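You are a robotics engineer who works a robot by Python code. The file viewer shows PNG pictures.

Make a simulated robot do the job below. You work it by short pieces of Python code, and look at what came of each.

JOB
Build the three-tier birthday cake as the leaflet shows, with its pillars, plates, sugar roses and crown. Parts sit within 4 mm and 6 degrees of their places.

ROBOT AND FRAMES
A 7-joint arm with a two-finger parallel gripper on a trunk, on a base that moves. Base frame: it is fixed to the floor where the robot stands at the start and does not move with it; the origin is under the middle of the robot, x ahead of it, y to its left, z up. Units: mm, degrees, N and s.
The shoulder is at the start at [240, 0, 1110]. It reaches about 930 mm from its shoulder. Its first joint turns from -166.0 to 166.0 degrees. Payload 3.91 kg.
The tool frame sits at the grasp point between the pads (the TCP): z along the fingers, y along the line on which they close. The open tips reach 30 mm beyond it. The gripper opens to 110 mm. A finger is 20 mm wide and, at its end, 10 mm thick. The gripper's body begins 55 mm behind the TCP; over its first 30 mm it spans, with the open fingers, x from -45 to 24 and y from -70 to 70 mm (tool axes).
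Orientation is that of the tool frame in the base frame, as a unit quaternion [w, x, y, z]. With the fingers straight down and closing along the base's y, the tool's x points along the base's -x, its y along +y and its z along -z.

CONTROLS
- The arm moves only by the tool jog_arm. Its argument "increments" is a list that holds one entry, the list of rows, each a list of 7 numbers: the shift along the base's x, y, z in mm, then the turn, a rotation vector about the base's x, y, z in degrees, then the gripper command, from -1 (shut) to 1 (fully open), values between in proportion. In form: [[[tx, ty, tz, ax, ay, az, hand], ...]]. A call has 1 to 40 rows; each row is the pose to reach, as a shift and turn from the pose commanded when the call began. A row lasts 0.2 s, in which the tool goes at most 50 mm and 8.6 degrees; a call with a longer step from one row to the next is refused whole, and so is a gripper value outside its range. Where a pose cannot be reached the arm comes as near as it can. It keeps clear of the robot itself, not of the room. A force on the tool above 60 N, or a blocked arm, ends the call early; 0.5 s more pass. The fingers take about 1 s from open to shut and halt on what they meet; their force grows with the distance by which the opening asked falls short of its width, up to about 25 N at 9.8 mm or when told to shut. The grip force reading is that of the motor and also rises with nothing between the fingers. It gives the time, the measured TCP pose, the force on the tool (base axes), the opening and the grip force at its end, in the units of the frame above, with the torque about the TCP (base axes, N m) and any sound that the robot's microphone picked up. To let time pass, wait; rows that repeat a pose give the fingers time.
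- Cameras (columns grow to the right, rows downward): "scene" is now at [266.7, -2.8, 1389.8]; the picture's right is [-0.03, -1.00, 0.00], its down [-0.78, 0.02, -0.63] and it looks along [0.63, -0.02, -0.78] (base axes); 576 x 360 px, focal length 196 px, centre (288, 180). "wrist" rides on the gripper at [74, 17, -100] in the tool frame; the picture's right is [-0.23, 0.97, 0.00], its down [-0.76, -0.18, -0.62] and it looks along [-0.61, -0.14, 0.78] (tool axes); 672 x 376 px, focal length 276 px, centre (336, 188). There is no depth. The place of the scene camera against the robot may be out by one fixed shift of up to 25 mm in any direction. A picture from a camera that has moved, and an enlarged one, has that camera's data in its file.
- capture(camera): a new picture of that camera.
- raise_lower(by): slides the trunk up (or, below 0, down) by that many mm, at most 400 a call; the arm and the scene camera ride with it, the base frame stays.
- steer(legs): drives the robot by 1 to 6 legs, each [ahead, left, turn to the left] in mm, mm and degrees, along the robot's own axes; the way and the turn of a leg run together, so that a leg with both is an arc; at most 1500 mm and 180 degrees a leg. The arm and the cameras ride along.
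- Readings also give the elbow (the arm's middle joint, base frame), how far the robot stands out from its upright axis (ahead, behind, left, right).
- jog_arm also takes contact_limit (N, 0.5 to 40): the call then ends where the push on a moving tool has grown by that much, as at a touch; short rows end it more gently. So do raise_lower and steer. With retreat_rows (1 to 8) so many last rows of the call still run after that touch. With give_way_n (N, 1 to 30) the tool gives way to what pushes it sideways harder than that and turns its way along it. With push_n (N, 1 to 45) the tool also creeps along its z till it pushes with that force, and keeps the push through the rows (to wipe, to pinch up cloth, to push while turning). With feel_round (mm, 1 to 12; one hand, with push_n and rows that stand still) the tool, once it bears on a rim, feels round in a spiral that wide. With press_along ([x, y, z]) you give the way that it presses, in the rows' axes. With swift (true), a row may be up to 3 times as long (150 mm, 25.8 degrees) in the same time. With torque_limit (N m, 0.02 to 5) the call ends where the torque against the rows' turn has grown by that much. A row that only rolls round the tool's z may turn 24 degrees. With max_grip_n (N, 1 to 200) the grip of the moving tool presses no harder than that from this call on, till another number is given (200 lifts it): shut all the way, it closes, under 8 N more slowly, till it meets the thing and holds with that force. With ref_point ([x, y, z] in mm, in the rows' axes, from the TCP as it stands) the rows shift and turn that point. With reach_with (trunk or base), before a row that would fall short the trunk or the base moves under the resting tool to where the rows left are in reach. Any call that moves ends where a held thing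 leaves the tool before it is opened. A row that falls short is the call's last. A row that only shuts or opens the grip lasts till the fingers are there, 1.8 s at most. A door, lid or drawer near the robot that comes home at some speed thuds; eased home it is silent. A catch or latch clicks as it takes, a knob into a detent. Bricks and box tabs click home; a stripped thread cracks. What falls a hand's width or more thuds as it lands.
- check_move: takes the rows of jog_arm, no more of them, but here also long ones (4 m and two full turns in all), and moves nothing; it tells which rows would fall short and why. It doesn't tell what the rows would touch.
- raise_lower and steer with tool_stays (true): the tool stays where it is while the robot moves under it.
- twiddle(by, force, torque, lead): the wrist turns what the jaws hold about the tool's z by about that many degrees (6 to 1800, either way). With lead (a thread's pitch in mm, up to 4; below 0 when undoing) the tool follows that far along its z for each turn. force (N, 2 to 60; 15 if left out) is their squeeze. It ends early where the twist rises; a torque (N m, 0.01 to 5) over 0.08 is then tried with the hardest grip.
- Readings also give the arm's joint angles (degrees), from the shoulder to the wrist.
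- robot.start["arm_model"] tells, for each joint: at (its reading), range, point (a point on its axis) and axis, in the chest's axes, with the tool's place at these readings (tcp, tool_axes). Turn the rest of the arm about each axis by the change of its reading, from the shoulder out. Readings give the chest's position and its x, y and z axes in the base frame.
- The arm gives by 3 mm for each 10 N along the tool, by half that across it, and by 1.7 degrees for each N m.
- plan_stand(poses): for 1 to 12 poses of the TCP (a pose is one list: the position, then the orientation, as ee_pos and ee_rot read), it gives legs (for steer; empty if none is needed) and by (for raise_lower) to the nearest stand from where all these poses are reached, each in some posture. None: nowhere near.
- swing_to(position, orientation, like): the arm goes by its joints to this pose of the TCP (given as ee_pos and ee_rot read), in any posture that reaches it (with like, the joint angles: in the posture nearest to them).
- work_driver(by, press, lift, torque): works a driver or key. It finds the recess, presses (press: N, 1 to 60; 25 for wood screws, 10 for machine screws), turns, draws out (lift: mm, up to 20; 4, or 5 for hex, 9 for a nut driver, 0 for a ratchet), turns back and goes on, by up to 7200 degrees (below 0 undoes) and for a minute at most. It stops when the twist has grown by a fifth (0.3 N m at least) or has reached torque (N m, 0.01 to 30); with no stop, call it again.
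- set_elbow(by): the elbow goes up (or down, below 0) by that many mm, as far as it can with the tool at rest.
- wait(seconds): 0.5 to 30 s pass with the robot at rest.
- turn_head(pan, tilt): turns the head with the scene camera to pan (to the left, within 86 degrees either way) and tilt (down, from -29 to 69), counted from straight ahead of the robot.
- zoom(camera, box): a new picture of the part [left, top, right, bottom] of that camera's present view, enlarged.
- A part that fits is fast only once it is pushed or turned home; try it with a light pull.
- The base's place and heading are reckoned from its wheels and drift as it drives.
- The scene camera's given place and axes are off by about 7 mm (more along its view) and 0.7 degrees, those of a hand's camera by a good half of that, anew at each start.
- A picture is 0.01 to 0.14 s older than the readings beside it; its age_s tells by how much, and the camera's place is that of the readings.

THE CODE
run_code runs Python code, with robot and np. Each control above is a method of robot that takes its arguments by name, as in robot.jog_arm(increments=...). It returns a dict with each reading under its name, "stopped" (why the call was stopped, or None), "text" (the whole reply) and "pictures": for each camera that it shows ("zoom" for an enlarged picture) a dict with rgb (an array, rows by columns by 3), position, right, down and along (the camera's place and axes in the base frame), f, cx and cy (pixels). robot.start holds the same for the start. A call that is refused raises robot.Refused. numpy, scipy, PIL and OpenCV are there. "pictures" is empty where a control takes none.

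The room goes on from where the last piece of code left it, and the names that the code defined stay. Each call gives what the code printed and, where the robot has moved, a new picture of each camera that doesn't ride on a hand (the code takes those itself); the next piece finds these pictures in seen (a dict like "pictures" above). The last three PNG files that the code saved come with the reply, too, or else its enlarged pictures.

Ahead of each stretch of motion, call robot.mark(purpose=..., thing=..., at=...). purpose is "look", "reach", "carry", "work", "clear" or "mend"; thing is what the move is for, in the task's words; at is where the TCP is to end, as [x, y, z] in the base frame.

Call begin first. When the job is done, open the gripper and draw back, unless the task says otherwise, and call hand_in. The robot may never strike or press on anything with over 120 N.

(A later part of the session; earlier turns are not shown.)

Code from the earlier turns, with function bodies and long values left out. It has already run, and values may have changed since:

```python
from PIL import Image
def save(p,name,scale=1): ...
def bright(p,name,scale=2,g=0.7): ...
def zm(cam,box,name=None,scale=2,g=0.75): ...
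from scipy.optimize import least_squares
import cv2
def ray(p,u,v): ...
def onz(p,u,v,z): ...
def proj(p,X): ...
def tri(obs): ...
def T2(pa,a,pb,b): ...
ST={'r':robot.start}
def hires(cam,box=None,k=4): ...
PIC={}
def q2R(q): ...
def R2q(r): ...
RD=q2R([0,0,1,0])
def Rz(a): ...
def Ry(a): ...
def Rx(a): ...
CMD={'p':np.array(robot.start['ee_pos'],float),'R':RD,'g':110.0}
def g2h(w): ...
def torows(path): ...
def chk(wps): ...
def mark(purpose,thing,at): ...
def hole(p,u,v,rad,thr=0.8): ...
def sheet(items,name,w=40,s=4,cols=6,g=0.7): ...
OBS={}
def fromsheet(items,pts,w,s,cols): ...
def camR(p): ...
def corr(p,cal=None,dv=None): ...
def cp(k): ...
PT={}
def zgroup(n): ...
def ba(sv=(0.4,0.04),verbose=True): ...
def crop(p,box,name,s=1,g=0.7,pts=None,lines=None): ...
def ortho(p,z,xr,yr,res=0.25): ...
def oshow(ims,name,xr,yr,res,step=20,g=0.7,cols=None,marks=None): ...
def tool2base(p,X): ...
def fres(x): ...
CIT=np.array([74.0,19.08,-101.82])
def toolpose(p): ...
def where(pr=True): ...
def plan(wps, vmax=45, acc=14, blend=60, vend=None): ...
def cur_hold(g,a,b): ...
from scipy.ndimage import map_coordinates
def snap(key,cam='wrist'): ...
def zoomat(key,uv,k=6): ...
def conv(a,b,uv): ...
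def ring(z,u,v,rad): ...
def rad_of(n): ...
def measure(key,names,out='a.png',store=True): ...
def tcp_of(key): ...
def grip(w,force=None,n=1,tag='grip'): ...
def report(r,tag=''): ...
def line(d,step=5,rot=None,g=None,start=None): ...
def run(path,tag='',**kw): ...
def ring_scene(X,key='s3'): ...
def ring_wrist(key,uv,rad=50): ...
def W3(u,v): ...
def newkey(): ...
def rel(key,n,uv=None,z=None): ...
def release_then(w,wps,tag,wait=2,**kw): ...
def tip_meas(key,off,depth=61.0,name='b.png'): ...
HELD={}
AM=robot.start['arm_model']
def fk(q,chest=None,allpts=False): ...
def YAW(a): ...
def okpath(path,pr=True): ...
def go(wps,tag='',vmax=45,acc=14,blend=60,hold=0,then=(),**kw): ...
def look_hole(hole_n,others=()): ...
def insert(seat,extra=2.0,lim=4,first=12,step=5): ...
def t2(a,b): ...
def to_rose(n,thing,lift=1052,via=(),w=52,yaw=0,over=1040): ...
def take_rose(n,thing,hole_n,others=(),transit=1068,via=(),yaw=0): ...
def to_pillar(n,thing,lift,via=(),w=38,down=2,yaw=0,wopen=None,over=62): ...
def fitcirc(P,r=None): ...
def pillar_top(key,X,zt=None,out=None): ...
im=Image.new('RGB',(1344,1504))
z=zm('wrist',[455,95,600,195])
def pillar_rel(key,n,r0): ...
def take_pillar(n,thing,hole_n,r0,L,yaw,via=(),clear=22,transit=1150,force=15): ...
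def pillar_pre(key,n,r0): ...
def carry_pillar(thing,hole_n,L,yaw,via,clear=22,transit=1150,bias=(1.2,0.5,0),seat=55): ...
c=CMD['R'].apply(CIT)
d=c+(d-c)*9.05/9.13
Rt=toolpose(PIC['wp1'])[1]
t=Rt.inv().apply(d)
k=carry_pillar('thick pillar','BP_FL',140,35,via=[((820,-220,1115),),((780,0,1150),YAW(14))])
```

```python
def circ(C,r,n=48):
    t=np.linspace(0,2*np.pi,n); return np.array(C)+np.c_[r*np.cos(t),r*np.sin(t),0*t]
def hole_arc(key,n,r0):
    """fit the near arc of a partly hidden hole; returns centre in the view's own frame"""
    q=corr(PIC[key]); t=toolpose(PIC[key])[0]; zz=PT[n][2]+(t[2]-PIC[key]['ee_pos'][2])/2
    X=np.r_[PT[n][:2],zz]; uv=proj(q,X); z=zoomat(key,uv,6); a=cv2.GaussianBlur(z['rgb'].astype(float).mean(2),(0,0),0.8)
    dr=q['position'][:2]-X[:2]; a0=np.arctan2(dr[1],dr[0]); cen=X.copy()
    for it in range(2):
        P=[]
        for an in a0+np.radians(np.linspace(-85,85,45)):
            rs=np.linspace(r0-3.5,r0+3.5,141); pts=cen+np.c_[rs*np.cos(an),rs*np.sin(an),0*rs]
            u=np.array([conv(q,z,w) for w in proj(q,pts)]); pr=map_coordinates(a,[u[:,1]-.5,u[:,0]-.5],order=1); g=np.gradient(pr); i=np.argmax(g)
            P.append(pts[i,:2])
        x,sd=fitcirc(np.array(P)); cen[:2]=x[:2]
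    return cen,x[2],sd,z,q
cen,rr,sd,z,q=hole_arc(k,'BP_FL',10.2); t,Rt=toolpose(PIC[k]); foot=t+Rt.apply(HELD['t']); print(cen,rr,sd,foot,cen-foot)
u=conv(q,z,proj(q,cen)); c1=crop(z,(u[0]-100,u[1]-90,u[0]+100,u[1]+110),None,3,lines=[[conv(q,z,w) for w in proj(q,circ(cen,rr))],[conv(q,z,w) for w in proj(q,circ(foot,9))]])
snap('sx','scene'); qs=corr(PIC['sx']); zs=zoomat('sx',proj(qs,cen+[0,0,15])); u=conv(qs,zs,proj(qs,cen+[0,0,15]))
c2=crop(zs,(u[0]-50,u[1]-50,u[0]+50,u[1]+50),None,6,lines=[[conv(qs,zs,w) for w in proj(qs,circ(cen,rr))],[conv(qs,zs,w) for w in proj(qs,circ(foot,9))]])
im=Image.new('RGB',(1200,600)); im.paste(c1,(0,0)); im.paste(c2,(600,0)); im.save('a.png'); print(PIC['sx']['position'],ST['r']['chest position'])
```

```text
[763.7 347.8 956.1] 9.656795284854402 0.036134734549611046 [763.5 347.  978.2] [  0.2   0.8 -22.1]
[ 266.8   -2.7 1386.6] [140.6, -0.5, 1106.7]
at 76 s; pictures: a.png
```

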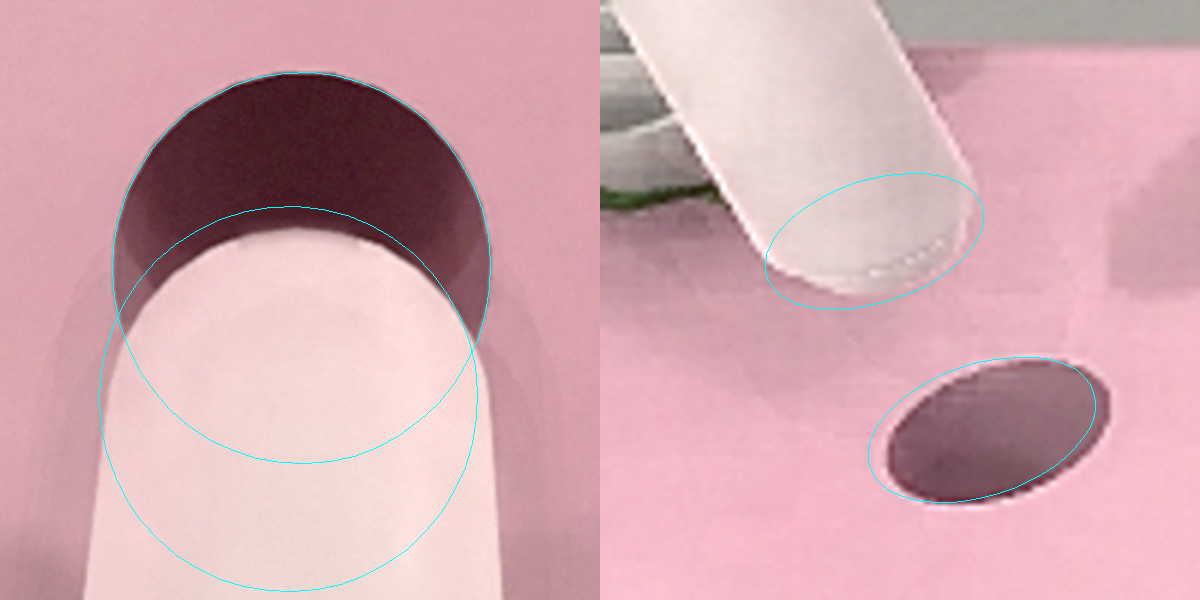

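```python
def sink(s,D,lim=5,first=12,step=5):
    z0=ST['r']['ee_pos'][2]; path=line([s[0],s[1],-first],step); path+=line([0,0,-(D-first)],step,start=path[-1][0])
    r=run(path,'insert',contact_limit=lim); print('went down',round(z0-r['ee_pos'][2],1)); return r
r=sink((0.4,0.5),112)
snap('i1'); z=zoomat('i1',(334,150),2.5); bright(z,'a.png',1.5)
```

```text
insert t=80.8 pos=[763.0, 345.6, 1008.4] err=[-1.1 -1.2  0. ] rerr=[0.22, 0.43, -0.2] F=[-0.7, -0.8, 0.5] T=[-0.04, 0.04, 0.0] op=17.8 ff=15.1 stop=stopped in row 23: the force on the tool changed by as much as was asked; t
went down 107.0
at 81 s; pictures: scene, a.png
```

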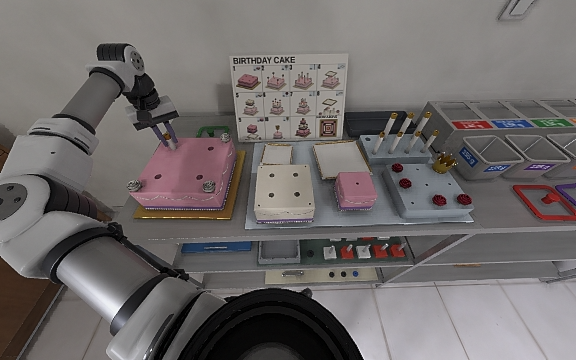

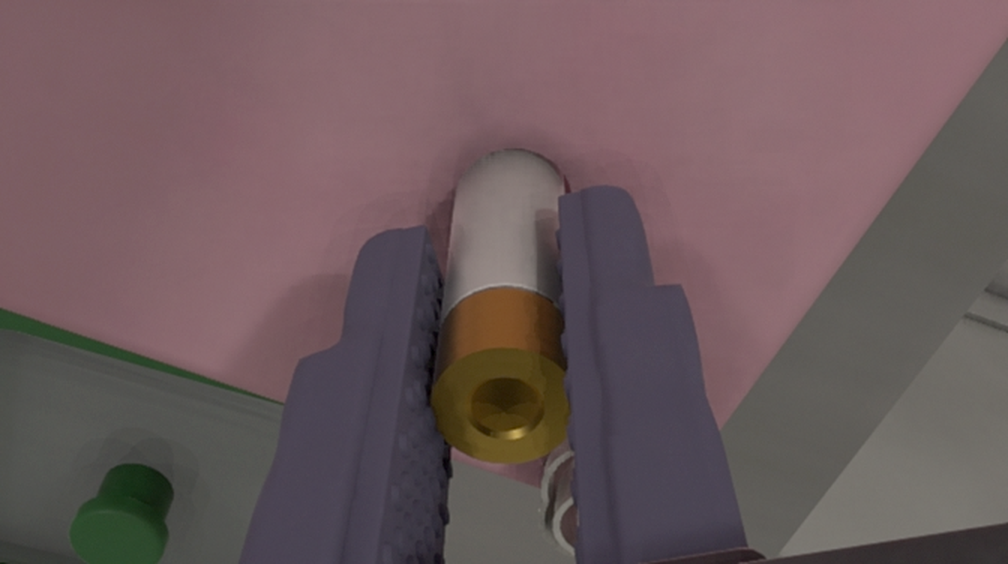

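```python
xr,yr=(440,620),(-200,200)
oshow([ortho(cp('s0'),861,xr,yr,0.35),ortho(cp('w0'),861,xr,yr,0.35)],'a.png',xr,yr,0.35,cols=1)
zm('scene',[230,225,470,320],'b.png')
s0=cp('s0'); q=corr(PIC['sx']); print(onz(q,380,284,0),onz(q,180,280,0))
```

```text
[ 524.2 -593.5    0. ] [582.1 684.8   0. ]
at 81 s; pictures: a.png, b.png
```

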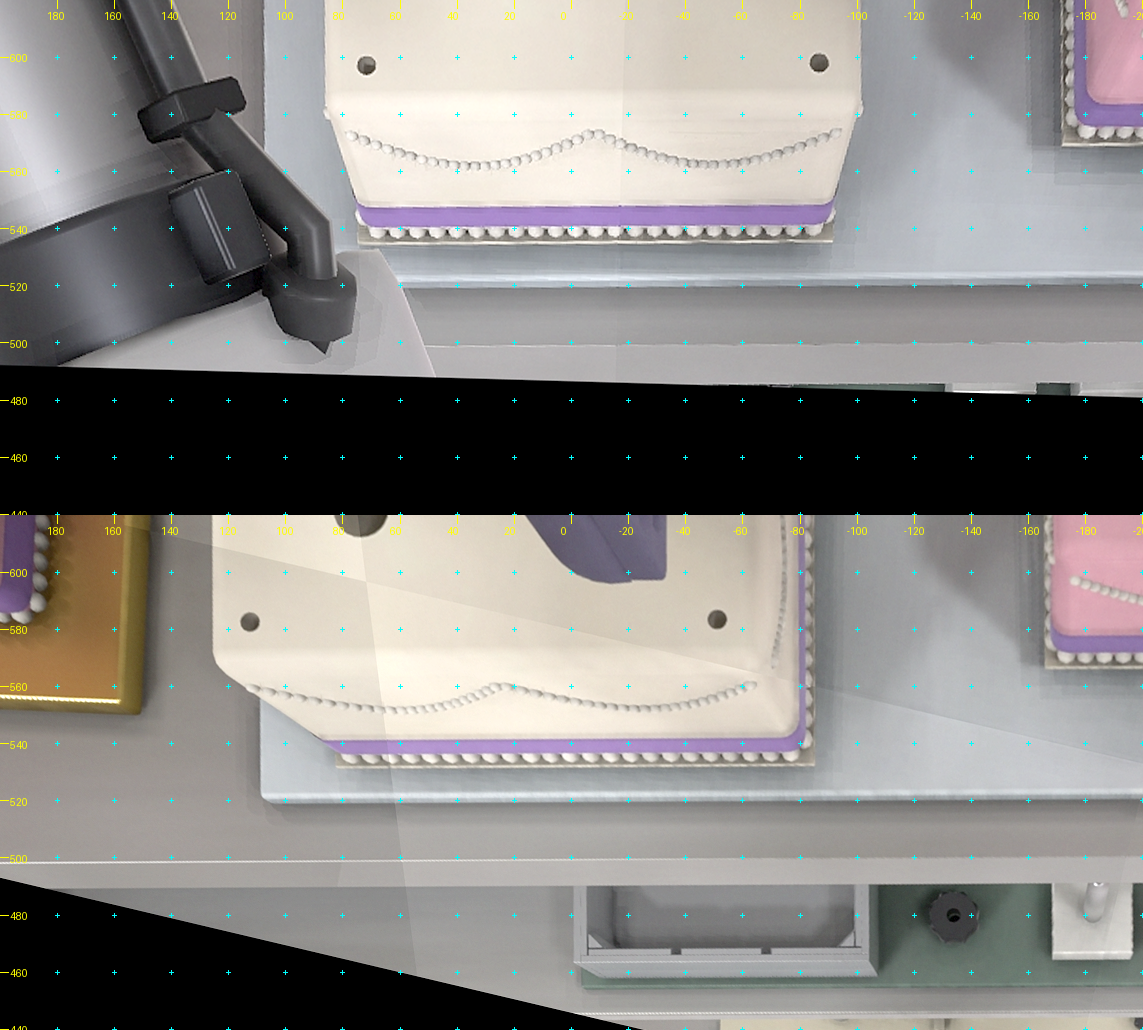

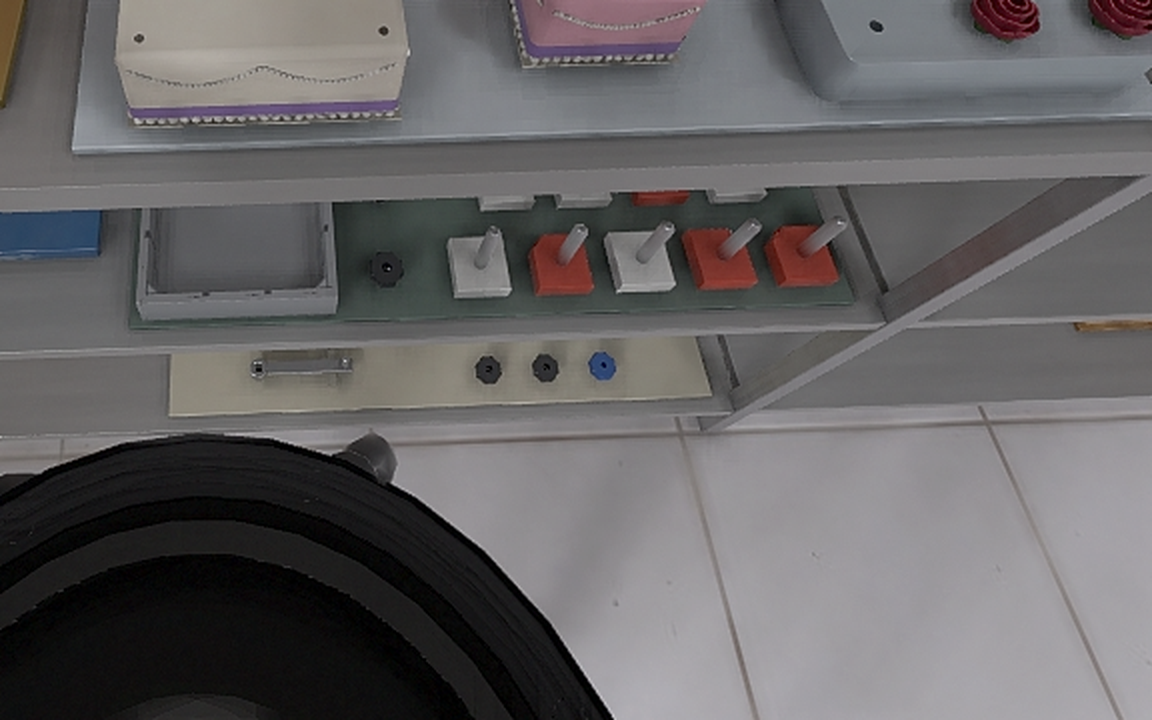

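```python
p0=CMD['p'].copy(); mark('clear','thick pillar',np.r_[p0[:2],1070]); grip(38,tag='open')
tg=PT['PB2']+[0,0,66]; mark('reach','thick pillar',PT['PB2'])
go([(np.r_[p0[:2],1075],),(tg+[-110,60,0],YAW(0))],'over',blend=35)
e0=np.array(ST['r']['ee_pos']); q0=q2R(ST['r']['ee_rot']); b0=ST['r']['robot x, y, heading']
r=robot.steer(legs=[[110,-60,0]]); print(r['text'])
b1=r['robot x, y, heading']; dR=Rz(b1[2]-b0[2]); CMD['p']=dR.apply(CMD['p']-[b0[0],b0[1],0])+[b1[0],b1[1],0]; CMD['R']=dR*CMD['R']; report(r,'steer')
PIC['s7']=hires('scene',[96,100,480,280],4); bright(PIC['s7'],'a.png',0.8)
PIC['w7']=hires('wrist',[0,0,672,282],4); bright(PIC['w7'],'b.png',0.55)
```

```text
open t=81.7 pos=[763.0, 345.6, 1008.4] err=[-1.1 -1.2  0. ] rerr=[0.22, 0.43, -0.2] F=[-0.7, -0.4, 0.3] T=[0.01, -0.02, 0.01] op=37.7 ff=0.0 stop=None
    mean force: [-0.01, 0.28, -0.13]
over t=86.1 pos=[741.9, -325.5, 1073.0] err=[-0.3 -0.7  0.6] rerr=[0.0, 0.23, 0.11] F=[0.6, 1.0, 0.1] T=[0.0, -0.03, 0.03] op=37.7 ff=0.1 stop=None
    q [-4.7, 107.4, 86.7, 72.2, 74.1, 98.4, 110.7]
clock: 87.7
ee_pos: [851.9, -384.9, 1071.9]
ee_rot: [-0.002, -0.002, 1.0, 0.0]
wrist_force: [-0.2, -1.1, 0.1]
wrist_torque: [0.03, 0.04, 0.01]
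opening: 37.7
finger_force: 0.1
joint angles: [-4.7, 107.4, 86.6, 72.2, 74.1, 98.4, 110.7]
elbow: [692.9, -65.5, 1216.3]
trunk travel left (down, up): [-621.0, 62.0]
robot x, y, heading: [110.6, -60.4, -0.0]
stands out: [790.0, 340.0, 340.0, 383.0]
chest position: [250.6, -60.6, 1107.2]
chest axes: [[1.0, 0.0017, -0.0007], [-0.0017, 1.0, 0.0003], [0.0007, -0.0003, 1.0]]
head pan, tilt: [-1.7, 51.1]
steer t=87.7 pos=[851.9, -384.9, 1071.9] err=[-3.3 -2.3 -0.5] rerr=[-0.0, 0.23, 0.03] F=[-0.2, -1.1, 0.1] T=[0.03, 0.04, 0.01] op=37.7 ff=0.1 stop=None
at 88 s; pictures: scene, a.png, b.png
```

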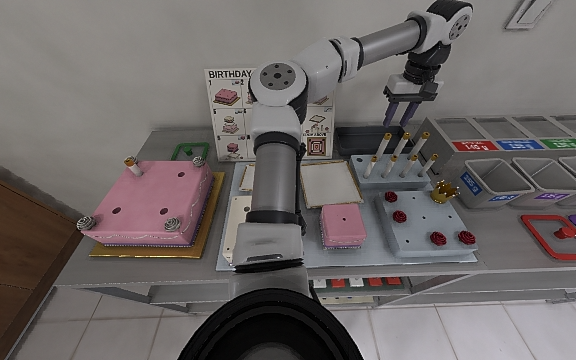

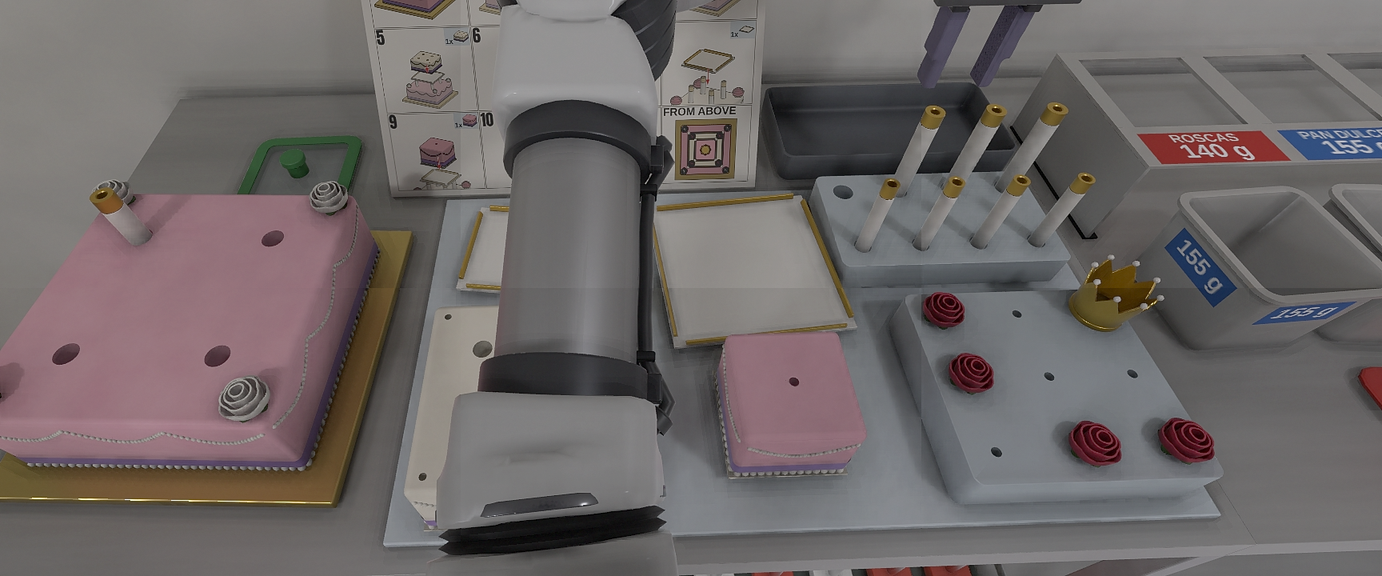

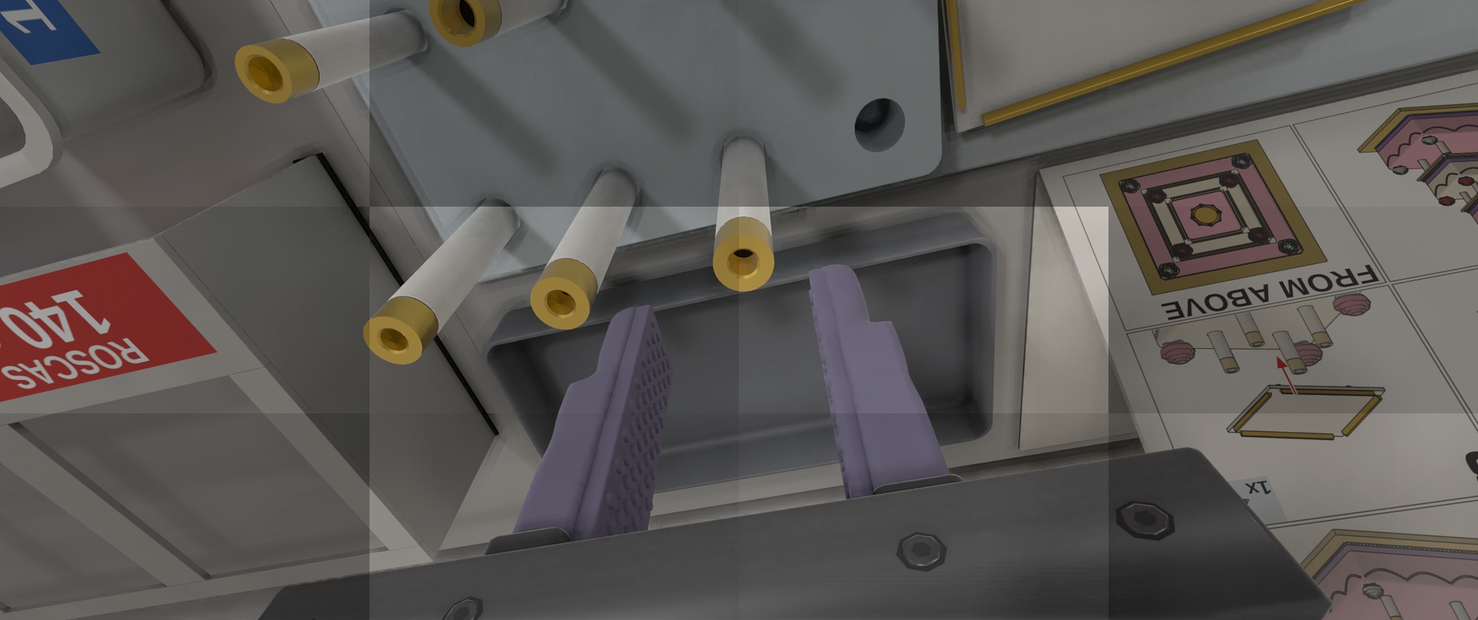

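```python
CMD['p']=np.array([852.2,-384.6,1072.4]); CMD['R']=RD
snap('sx','scene'); m=measure('sx',['BP_FR','BP_NR','BP_NL','T','M_NL','M_FL','rNM','rNR','rFL','rML'],None,store=False); q=corr(PIC['sx'])
for n,uv in m.items(): print(n,onz(q,*uv,PT[n][2])-PT[n])
for n in ('PB2','PB3','PB4'):
    d,rr,sd=pillar_rel('w7',n,9.05); print(n,d,round(rr,2),round(sd,2),toolpose(PIC['w7'])[0]+d-PT[n])
```

```text
BP_FR [1.  1.2 0. ]
BP_NR [0.7 1.  0. ]
BP_NL [0.6 0.8 0. ]
T [1.4 0.8 0. ]
M_NL [0.9 0.8 0. ]
M_FL [1. 1. 0.]
rNM [1.9 0.9 0. ]
rNR [1.9 0.5 0. ]
rFL [1.8 0.8 0. ]
rML [1.6 1.2 0. ]
PB2 [ -1.    1.8 -62.4] 9.22 0.07 [0.1 0.2 3.1]
PB3 [  0.7 -56.5 -64.9] 9.09 0.08 [1.4 0.1 0.7]
PB4 [   0.7 -113.7  -63.9] 9.14 0.06 [1.1 0.9 1.6]
at 88 s; pictures: 277_zoom.png, 278_zoom.png, 279_zoom.png
```

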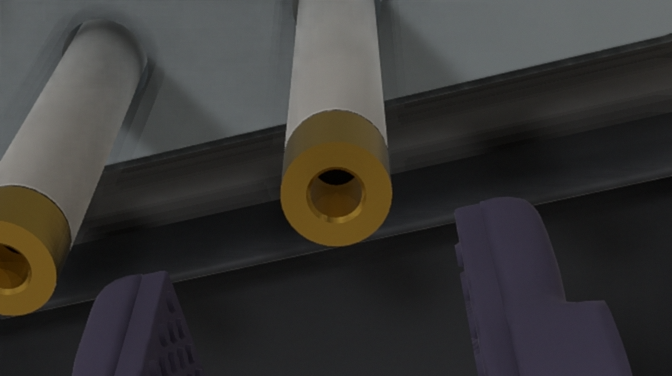

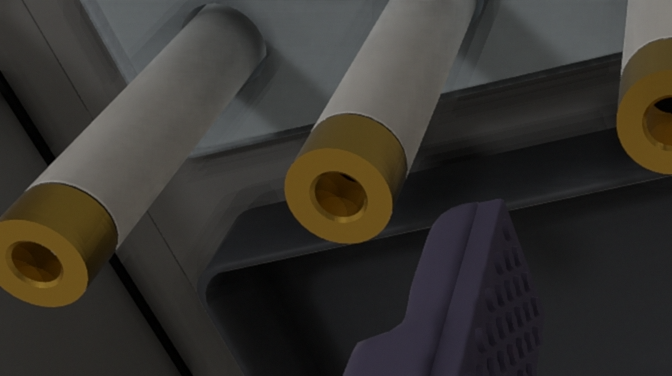

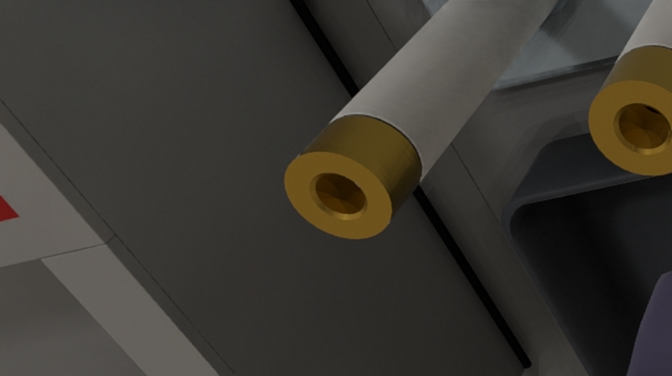

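```python
PT0={n:v.copy() for n,v in PT.items()}
for n in PT: PT[n]=PT[n]+[1.2,0.9,0]
for n in ('PB2','PB3','PB4'): PT[n][2]=1006.6
def pillar_pre(key,n):
    d,rr,sd,uv=pillar_top(key,PT[n]); Rt=toolpose(PIC[key])[1]; t=Rt.inv().apply(d); print('top against tool',d,round(rr,2),round(sd,2))
    HELD['top']=np.array([t[0],0.0,t[2]]); HELD['axis']=Rt.inv().apply([0,0,-1])+[0,0.002,0]; return d
def foot_check(k,hole_n,r_h,r_p):
    cen,rr,sd,z,q=hole_arc(k,hole_n,r_h); t,Rt=toolpose(PIC[k]); foot=t+Rt.apply(HELD['t']); print('hole',cen,round(rr,2),round(sd,2),'offset',cen-foot)
    u=conv(q,z,proj(q,cen)); crop(z,(u[0]-100,u[1]-90,u[0]+100,u[1]+110),'a.png',3,lines=[[conv(q,z,w) for w in proj(q,circ(cen,rr))],[conv(q,z,w) for w in proj(q,circ(foot+Rt.apply(HELD['axis'])*-4,r_p))]]); return cen-foot
d=pillar_pre('w7','PB2'); mark('reach','thick pillar',PT['PB2'])
go([(CMD['p']+d+[0,0,-2],)],'down',vmax=30,acc=10)
k=newkey(); snap(k); d=pillar_pre(k,'PB2')
if abs(d[1])<1.6 and abs(d[0])<3:
    r=grip(0,15)
    k=carry_pillar('thick pillar','BP_NL',140,30,via=[((815,-275,1135),),((720,0,1155),YAW(12))],transit=1150)
    off=foot_check(k,'BP_NL',9.65,9)
```

```text
top against tool [  0.3   1.5 -65.3] 9.2 0.07
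down t=89.2 pos=[853.5, -384.9, 1005.7] err=[ 1.  -1.8  0.6] rerr=[0.0, 0.23, 0.23] F=[0.2, 0.7, -0.6] T=[-0.02, 0.01, -0.02] op=37.7 ff=0.0 stop=None
    q [-6.2, 102.6, 89.9, 76.8, 77.6, 93.1, 108.9]
top against tool [0.  0.6 0.8] 9.04 0.04
grip t=90.5 pos=[853.6, -384.8, 1005.6] err=[ 1.1 -1.7  0.5] rerr=[0.0, 0.23, 0.23] F=[-0.6, 0.3, 0.3] T=[-0.01, 0.0, 0.0] op=17.6 ff=15.0 stop=None
    mean force: [-0.05, 0.18, -0.02]
carry t=95.6 pos=[646.5, 352.6, 1115.9] err=[ 0.9 -0.5 -1. ] rerr=[0.08, 0.14, 0.02] F=[0.4, -0.2, -0.7] T=[0.02, -0.01, -0.04] op=17.6 ff=14.7 stop=None
    q [-102.2, 105.0, 72.2, 91.8, 73.8, 106.8, 155.6]
hole [644.1 353.1 956. ] 9.62 0.03 offset [ -3.3   0.5 -21.3]
at 96 s; pictures: scene, a.png
```

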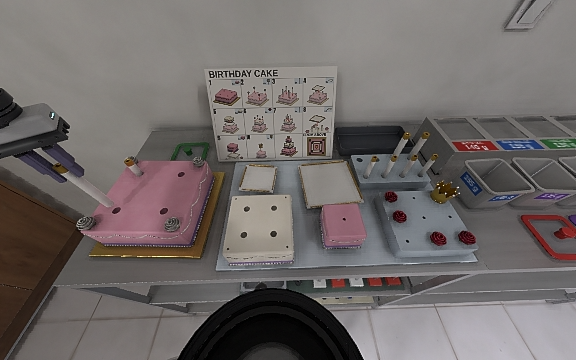

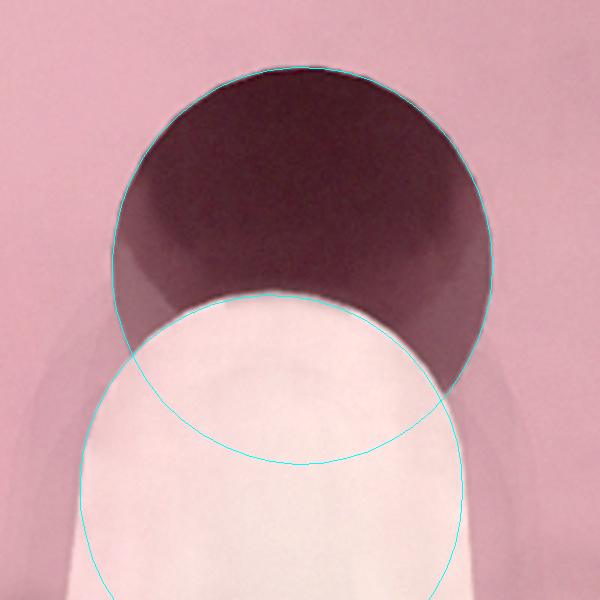

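```python
def seat_pillar(off,depth,ztop):
    r=sink(off[:2],-off[2]+depth+4); top=r['ee_pos'][2]-HELD['top'][2]; print('top at',top); return abs(top-ztop)<2.5
if seat_pillar(off,85,1010.5):
    k=to_pillar('PB3','thick pillar',1070,via=[((740,0,1080),YAW(12))])
    d=pillar_pre(k,'PB3')
    if abs(d[1])<1.7 and abs(d[0])<3:
        r=grip(0,15)
        k=carry_pillar('thick pillar','BP_FR',140,20,via=[((825,-330,1140),),((790,-100,1155),YAW(8))],transit=1150,bias=(0,0.5,0))
        off=foot_check(k,'BP_FR',9.65,9)
```

```text
insert t=101.0 pos=[643.2, 352.3, 1010.3] err=[ 0.8 -1.2  0. ] rerr=[0.11, 0.03, 0.02] F=[0.2, -0.2, 1.1] T=[0.01, -0.01, 0.01] op=17.6 ff=14.7 stop=stopped in row 23: the force on the tool changed by as much as was asked; t
went down 105.6
top at 1011.0907648829725
open t=101.5 pos=[643.2, 352.2, 1010.2] err=[ 0.8 -1.3 -0.1] rerr=[0.08, 0.14, 0.02] F=[0.7, 0.2, 0.1] T=[-0.02, 0.03, 0.0] op=37.5 ff=0.1 stop=None
    mean force: [-0.24, 0.19, 0.43]
to PB3 t=106.9 pos=[854.2, -441.6, 1003.4] err=[ 0.4 -0.1 -1.2] rerr=[0.11, 0.0, 0.34] F=[0.2, 1.1, -0.3] T=[0.0, 0.02, -0.01] op=37.5 ff=0.0 stop=None
    q [3.6, 103.4, 93.7, 66.6, 76.3, 92.0, 109.8]
top against tool [-0.1  0.7  3. ] 9.05 0.04
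grip t=108.5 pos=[854.4, -442.1, 1005.1] err=[ 0.6 -0.6  0.5] rerr=[0.11, 0.0, 0.34] F=[0.5, -0.4, -0.6] T=[0.01, -0.01, -0.03] op=17.5 ff=15.1 stop=None
    mean force: [-0.11, 0.04, -0.08]
carry t=113.1 pos=[760.7, 227.9, 1115.6] err=[ 1.4 -0.   0.9] rerr=[0.19, 0.27, 0.39] F=[-0.1, 0.7, -0.1] T=[-0.03, -0.01, 0.0] op=17.5 ff=15.4 stop=None
    q [-84.3, 106.6, 73.6, 93.4, 71.9, 104.9, 145.9]
hole [757.7 227.7 955.5] 9.66 0.04 offset [ -0.6  -0.4 -22.7]
at 113 s; pictures: scene, a.png
```

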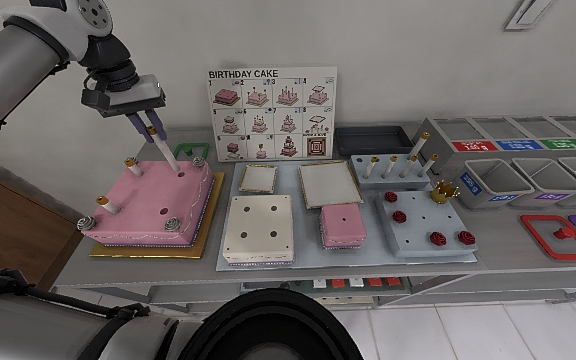

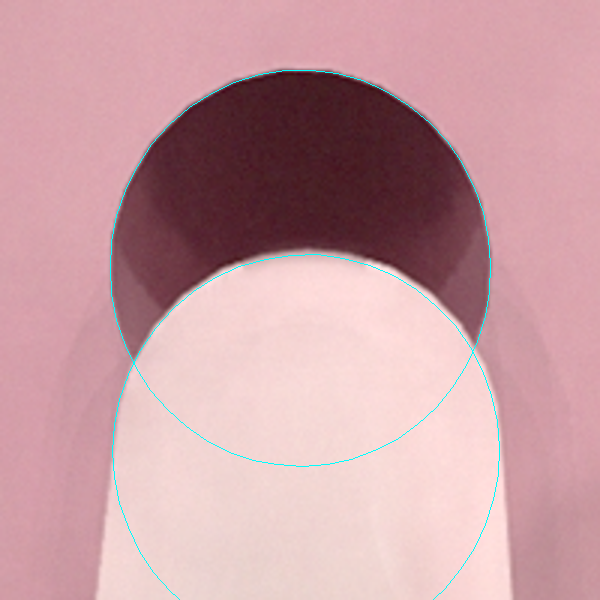

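```python
if seat_pillar(off,85,1010.5):
    k=to_pillar('PB4','thick pillar',1070,via=[((790,-100,1075),YAW(8))])
    d=pillar_pre(k,'PB4')
    if abs(d[1])<1.7 and abs(d[0])<3:
        r=grip(0,15)
        k=carry_pillar('thick pillar','BP_NR',140,20,via=[((825,-400,1145),),((730,-100,1155),YAW(8))],transit=1150,bias=(-0.5,0.5,0))
        off=foot_check(k,'BP_NR',9.65,9)
```

```text
insert t=118.4 pos=[760.5, 227.9, 1009.0] err=[1.8 0.4 0. ] rerr=[0.19, 0.27, 0.39] F=[-0.3, -0.5, 1.3] T=[0.0, 0.01, -0.01] op=17.5 ff=14.8 stop=stopped in row 23: the force on the tool changed by as much as was asked; t
went down 106.6
top at 1012.0194703154422
open t=119.1 pos=[760.5, 227.9, 1009.0] err=[1.8 0.4 0. ] rerr=[0.19, 0.27, 0.39] F=[-0.6, 0.5, 0.0] T=[-0.01, -0.02, -0.02] op=37.4 ff=0.0 stop=None
    mean force: [0.06, 0.2, 0.34]
to PB4 t=124.5 pos=[854.4, -498.9, 1003.8] err=[ 0.3  0.7 -0.8] rerr=[0.23, 0.11, 0.57] F=[-0.1, -0.4, 0.2] T=[0.02, 0.03, 0.01] op=37.4 ff=0.1 stop=None
    q [14.9, 102.7, 95.8, 52.1, 76.4, 93.5, 112.7]
top against tool [-0.7  0.1  2.6] 9.04 0.05
grip t=126.0 pos=[854.5, -498.5, 1003.7] err=[ 0.4  1.1 -0.9] rerr=[0.11, 0.0, 0.0] F=[-0.4, -1.3, -0.2] T=[0.0, 0.0, 0.0] op=17.7 ff=14.6 stop=None
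    mean force: [0.06, -0.03, 0.05]
carry t=131.1 pos=[638.4, 232.3, 1114.2] err=[-0.8 -1.4 -0.9] rerr=[0.09, 0.13, -0.08] F=[0.0, -0.5, -0.5] T=[-0.01, -0.01, -0.02] op=17.7 ff=14.8 stop=None
    q [-104.4, 105.5, 67.3, 111.5, 66.6, 104.5, 146.8]
hole [639.6 232.3 955.6] 9.6 0.03 offset [  0.1  -0.7 -21.1]
at 131 s; pictures: scene, a.png
```

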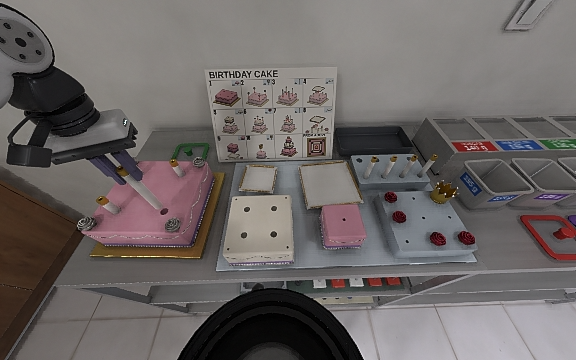

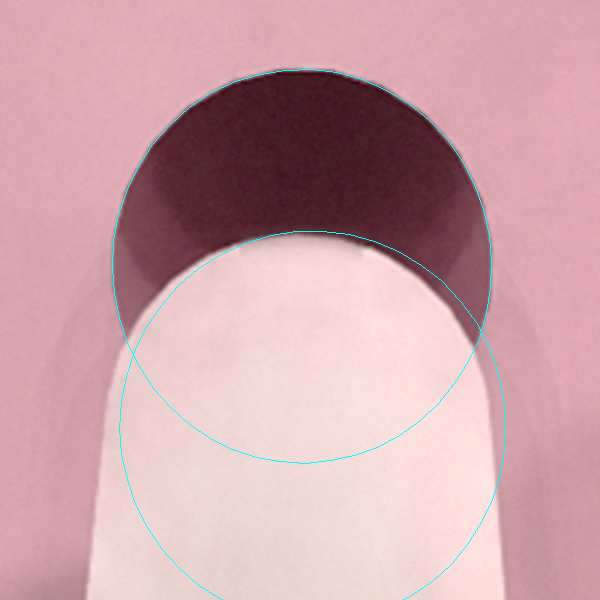

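```python
PIC['w8']=hires('wrist',[0,0,336,376],4)
print(seat_pillar(off+[-0.23,0.63,0],85,1010.5))
PIC['w9']=hires('wrist',[0,0,336,376],4)
PIC['s8']=hires('scene',[200,150,392,270],6)
bright(PIC['s8'],'a.png',1); bright(PIC['w8'],'b.png',0.7); bright(PIC['w9'],'c.png',0.7)
```

```text
insert t=136.5 pos=[640.4, 232.4, 1008.2] err=[ 1.3 -1.2  0. ] rerr=[0.21, 0.15, -0.08] F=[0.2, -0.6, 1.3] T=[0.01, 0.01, -0.02] op=17.7 ff=14.4 stop=stopped in row 23: the force on the tool changed by as much as was asked; t
went down 106.0
top at 1010.8363994726957
True
at 136 s; pictures: scene, a.png, b.png, c.png
```

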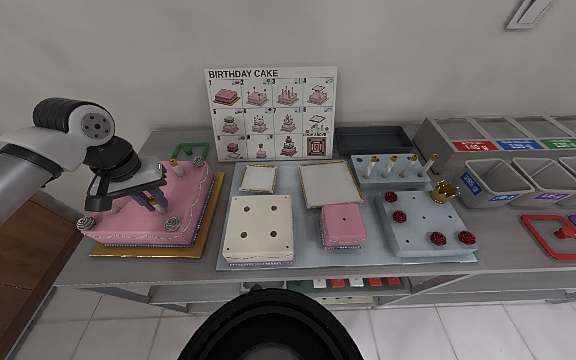

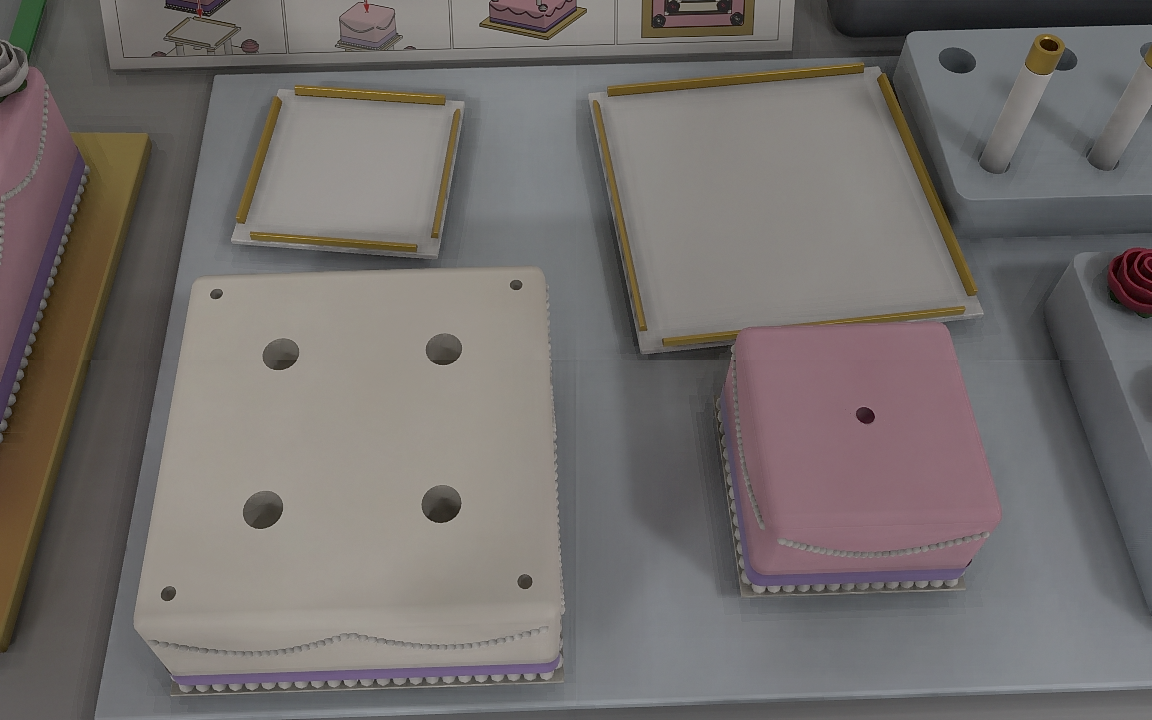

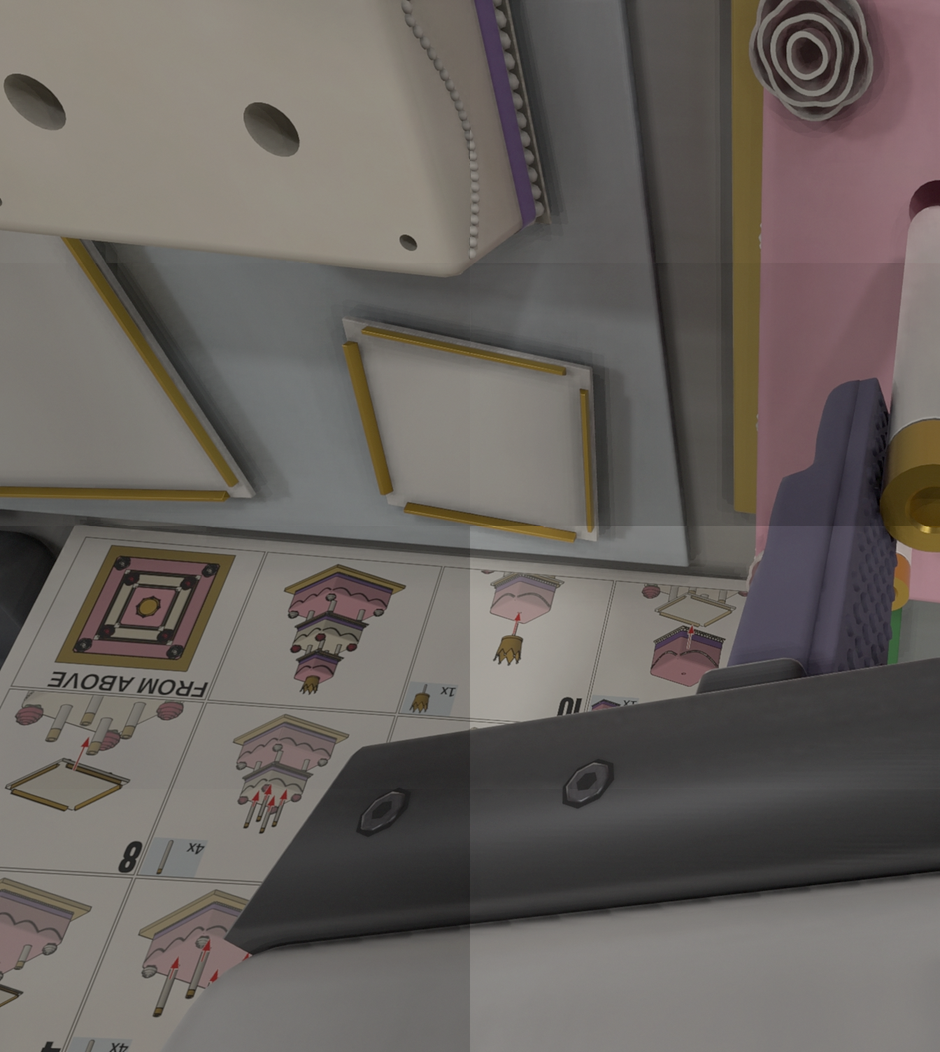

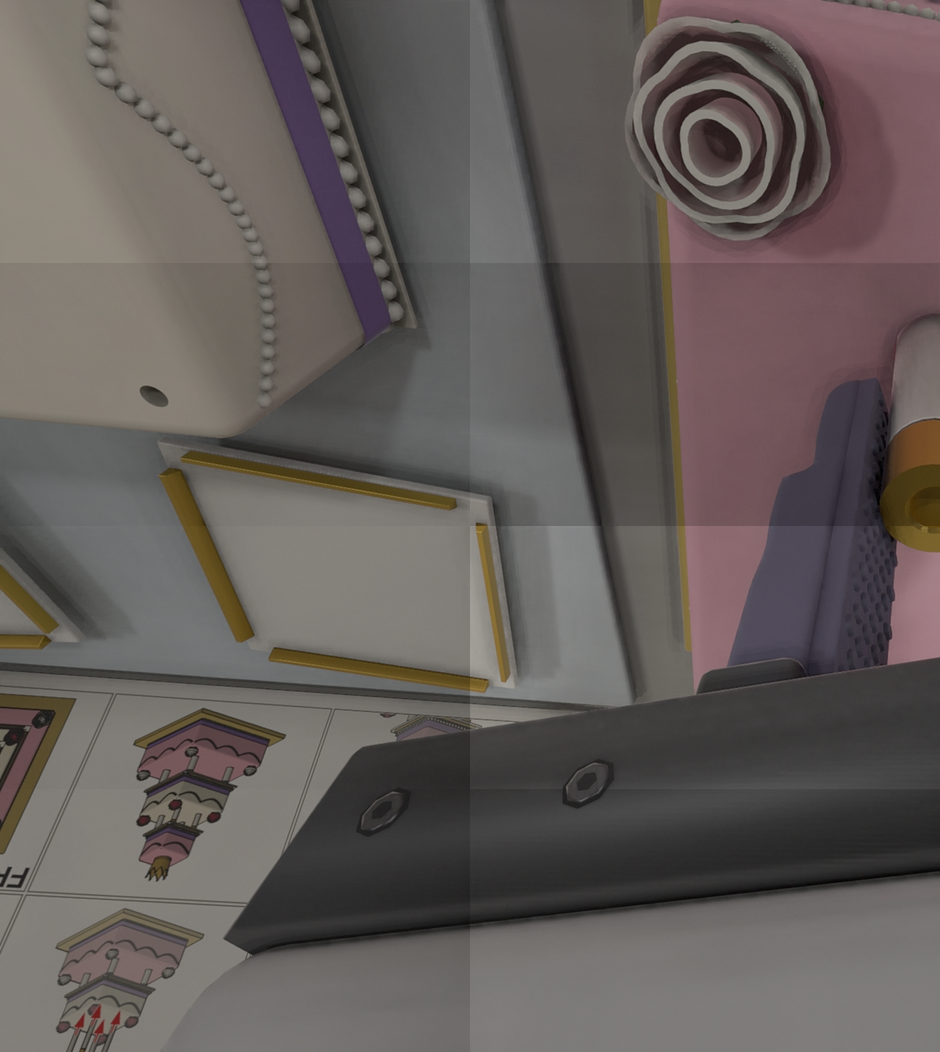

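```python
items=[(PIC['s8'],u,v,'s8 '+n) for n,(u,v) in dict(LFL=(598,98),LFR=(874,74),LNR=(972,307),LNL=(652,340),SFL=(286,95),SFR=(454,106),SNR=(428,246),SNL=(243,234)).items()]
sheet(items,'a.png',w=20,s=8,cols=4)
crop(PIC['w8'],(250,620,410,760),'b.png',6)
```

```text
at 136 s; pictures: a.png, b.png
```

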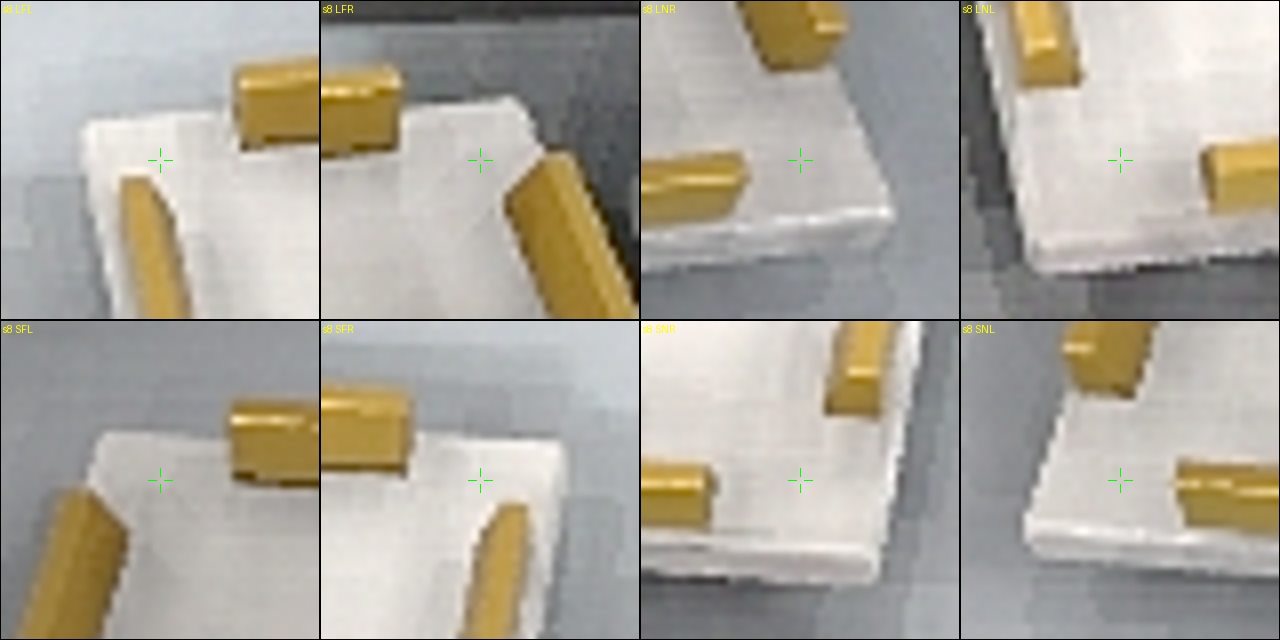

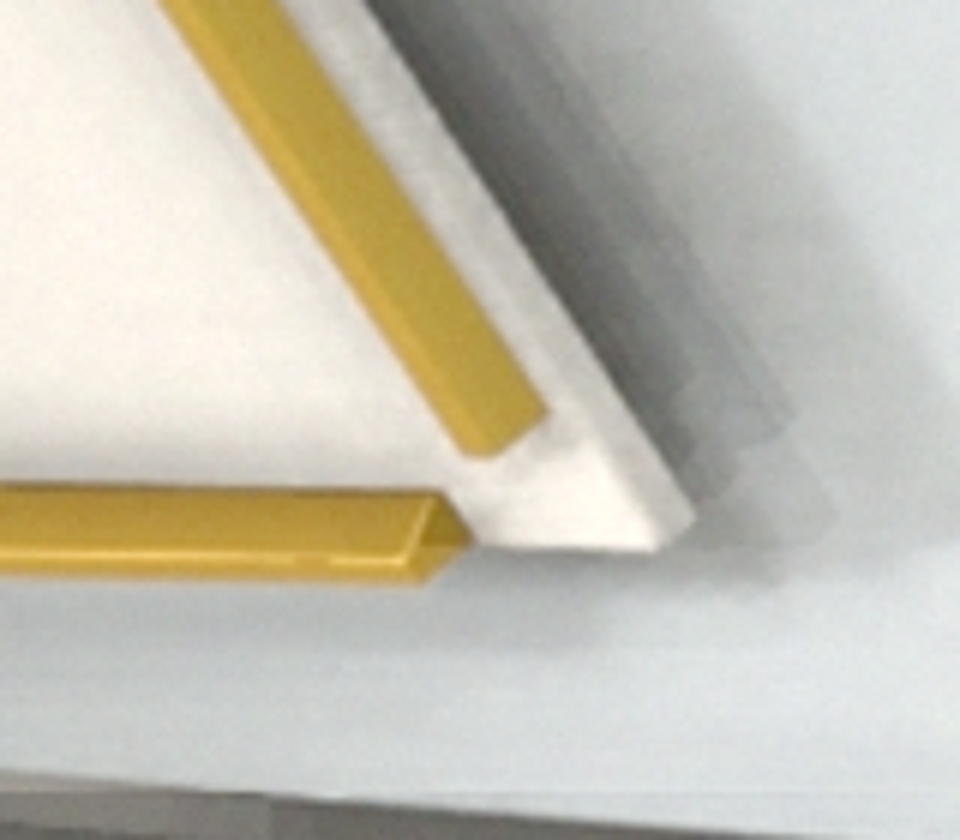

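```python
def sh(i,xy,items=items,w=20,s=8,cols=4):
    p,u,v,l=items[i]; S=2*w*s; return np.array([int(round(u))-w+(xy[0]+.5-(i%cols)*S)/s,int(round(v))-w+(xy[1]+.5-(i//cols)*S)/s])
def ppt(g,code):
    a,t,l,bi,ti,to,bo,h=g
    if code[0]=='c': return np.array([code[1]*a,code[2]*a,0 if code[3]=='t' else -t])
    side,end,w=code; o,z={'ib':(a-bi,0),'it':(a-ti,h),'ot':(a-to,h),'ob':(a-bo,0)}[w]
    return {'F':np.array([o,end*l,z]),'N':np.array([-o,end*l,z]),'L':np.array([end*l,o,z]),'R':np.array([end*l,-o,z])}[side]
PO=[]
for i,lst in {0:[(('c',1,1,'t'),(82,122)),(('F',1,'ib'),(243,150)),(('F',1,'it'),(236,80)),(('L',1,'it'),(150,178)),(('L',1,'ot'),(121,178)),(('L',1,'ib'),(175,210))],
 1:[(('c',1,-1,'t'),(522,97)),(('F',-1,'ib'),(398,147)),(('F',-1,'it'),(403,78)),(('R',1,'ib'),(505,205)),(('R',1,'it'),(545,153)),(('R',1,'ot'),(570,152))],
 2:[(('c',-1,-1,'t'),(896,212)),(('c',-1,-1,'b'),(872,240)),(('R',-1,'ib'),(762,70)),(('R',-1,'ob'),(812,67)),(('R',-1,'ot'),(848,24)),(('R',-1,'it'),(818,27))],
 3:[(('c',-1,1,'t'),(1028,243)),(('c',-1,1,'b'),(1033,273)),(('L',-1,'ob'),(1025,87)),(('L',-1,'ib'),(1082,84)),(('L',-1,'ot'),(1017,42)),(('L',-1,'it'),(1052,40))]}.items():
    for c,xy in lst: PO.append(('s8',0,c,sh(i,xy)))
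for c,xy in [(('c',1,1,'t'),(655,550)),(('c',1,1,'b'),(695,518)),(('F',1,'ib'),(438,492)),(('F',1,'it'),(410,555)),(('F',1,'ot'),(420,582)),(('F',1,'ob'),(472,541)),(('L',1,'ot'),(495,458)),(('L',1,'ob'),(548,412))]: PO.append(('w8',1,c,np.array([250+xy[0]/6,620+xy[1]/6])))
for c,xy in [(('c',1,-1,'t'),(298,466)),(('F',-1,'ib'),(444,354)),(('F',-1,'it'),(463,407)),(('F',-1,'ot'),(467,434)),(('R',1,'ib'),(336,301)),(('R',1,'it'),(320,329)),(('R',1,'ot'),(288,339))]: PO.append(('zp1',2,c,np.array(xy)/2))
for c,xy in [(('c',1,1,'t'),(830,997)),(('F',1,'ib'),(650,981)),(('F',1,'it'),(698,1030)),(('F',1,'ot'),(690,1068)),(('L',1,'ib'),(795,824)),(('L',1,'it'),(910,818)),(('L',1,'ot'),(951,804))]: PO.append(('zp2',2,c,(np.array(xy)-[0,752])/2))
def pres(x):
    out=[]
    for k,j,c,uv in PO:
        X=Rz(x[3]).apply(ppt(x[4:12],c))+x[:3]-x[12+3*j:15+3*j]; out+=list((proj(corr(PIC[k]),X)-uv)/0.6)
    return np.r_[out,x[12:18]/0.7,(x[18:21]-[1.2,0.9,0])/0.7]
s=least_squares(pres,[776,-210,881,5.5,87,3,75,5,3,1,1,5]+[0]*9,loss='soft_l1'); print(np.round(s.x,2).tolist(),np.std(s.fun)); LP=s.x[:4].copy(); LG=s.x[4:12].copy()
PS=[(c,sh(i,xy)) for i,c,xy in [(4,('c',1,1,'t'),(100,432)),(5,('c',1,-1,'t'),(567,440)),(6,('c',-1,-1,'t'),(880,552)),(7,('c',-1,1,'t'),(1023,522)),(4,('F',1,'ib'),(235,480)),(5,('F',-1,'ib'),(405,475)),(6,('R',-1,'ib'),(826,413)),(7,('L',-1,'ib'),(1133,397))]]
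def sres(x):
    g=LG.copy(); g[0]=x[3]; g[2]=x[4]
    return np.concatenate([proj(corr(PIC['s8']),Rz(x[2]).apply(ppt(g,c))+[x[0],x[1],LP[2]]-s.x[12:15])-uv for c,uv in PS])
s2=least_squares(sres,[800,15,-7,55,43]); print(np.round(s2.x,2),np.std(s2.fun)); SP=np.array([*s2.x[:2],LP[2],s2.x[2]]); SG=LG.copy(); SG[0]=s2.x[3]; SG[2]=s2.x[4]
```

```text
[774.93, -210.81, 882.59, 5.31, 86.49, 3.76, 75.89, 4.54, 2.56, 0.59, 0.99, 4.82, 0.22, -0.23, 0.29, 0.12, 0.19, -0.11, 0.82, 0.93, -0.16] 1.1955397214118755
[800.8  16.4  -6.9  54.7  43.7] 0.3759175536035132
at 136 s; pictures: none, as the robot has not moved
```

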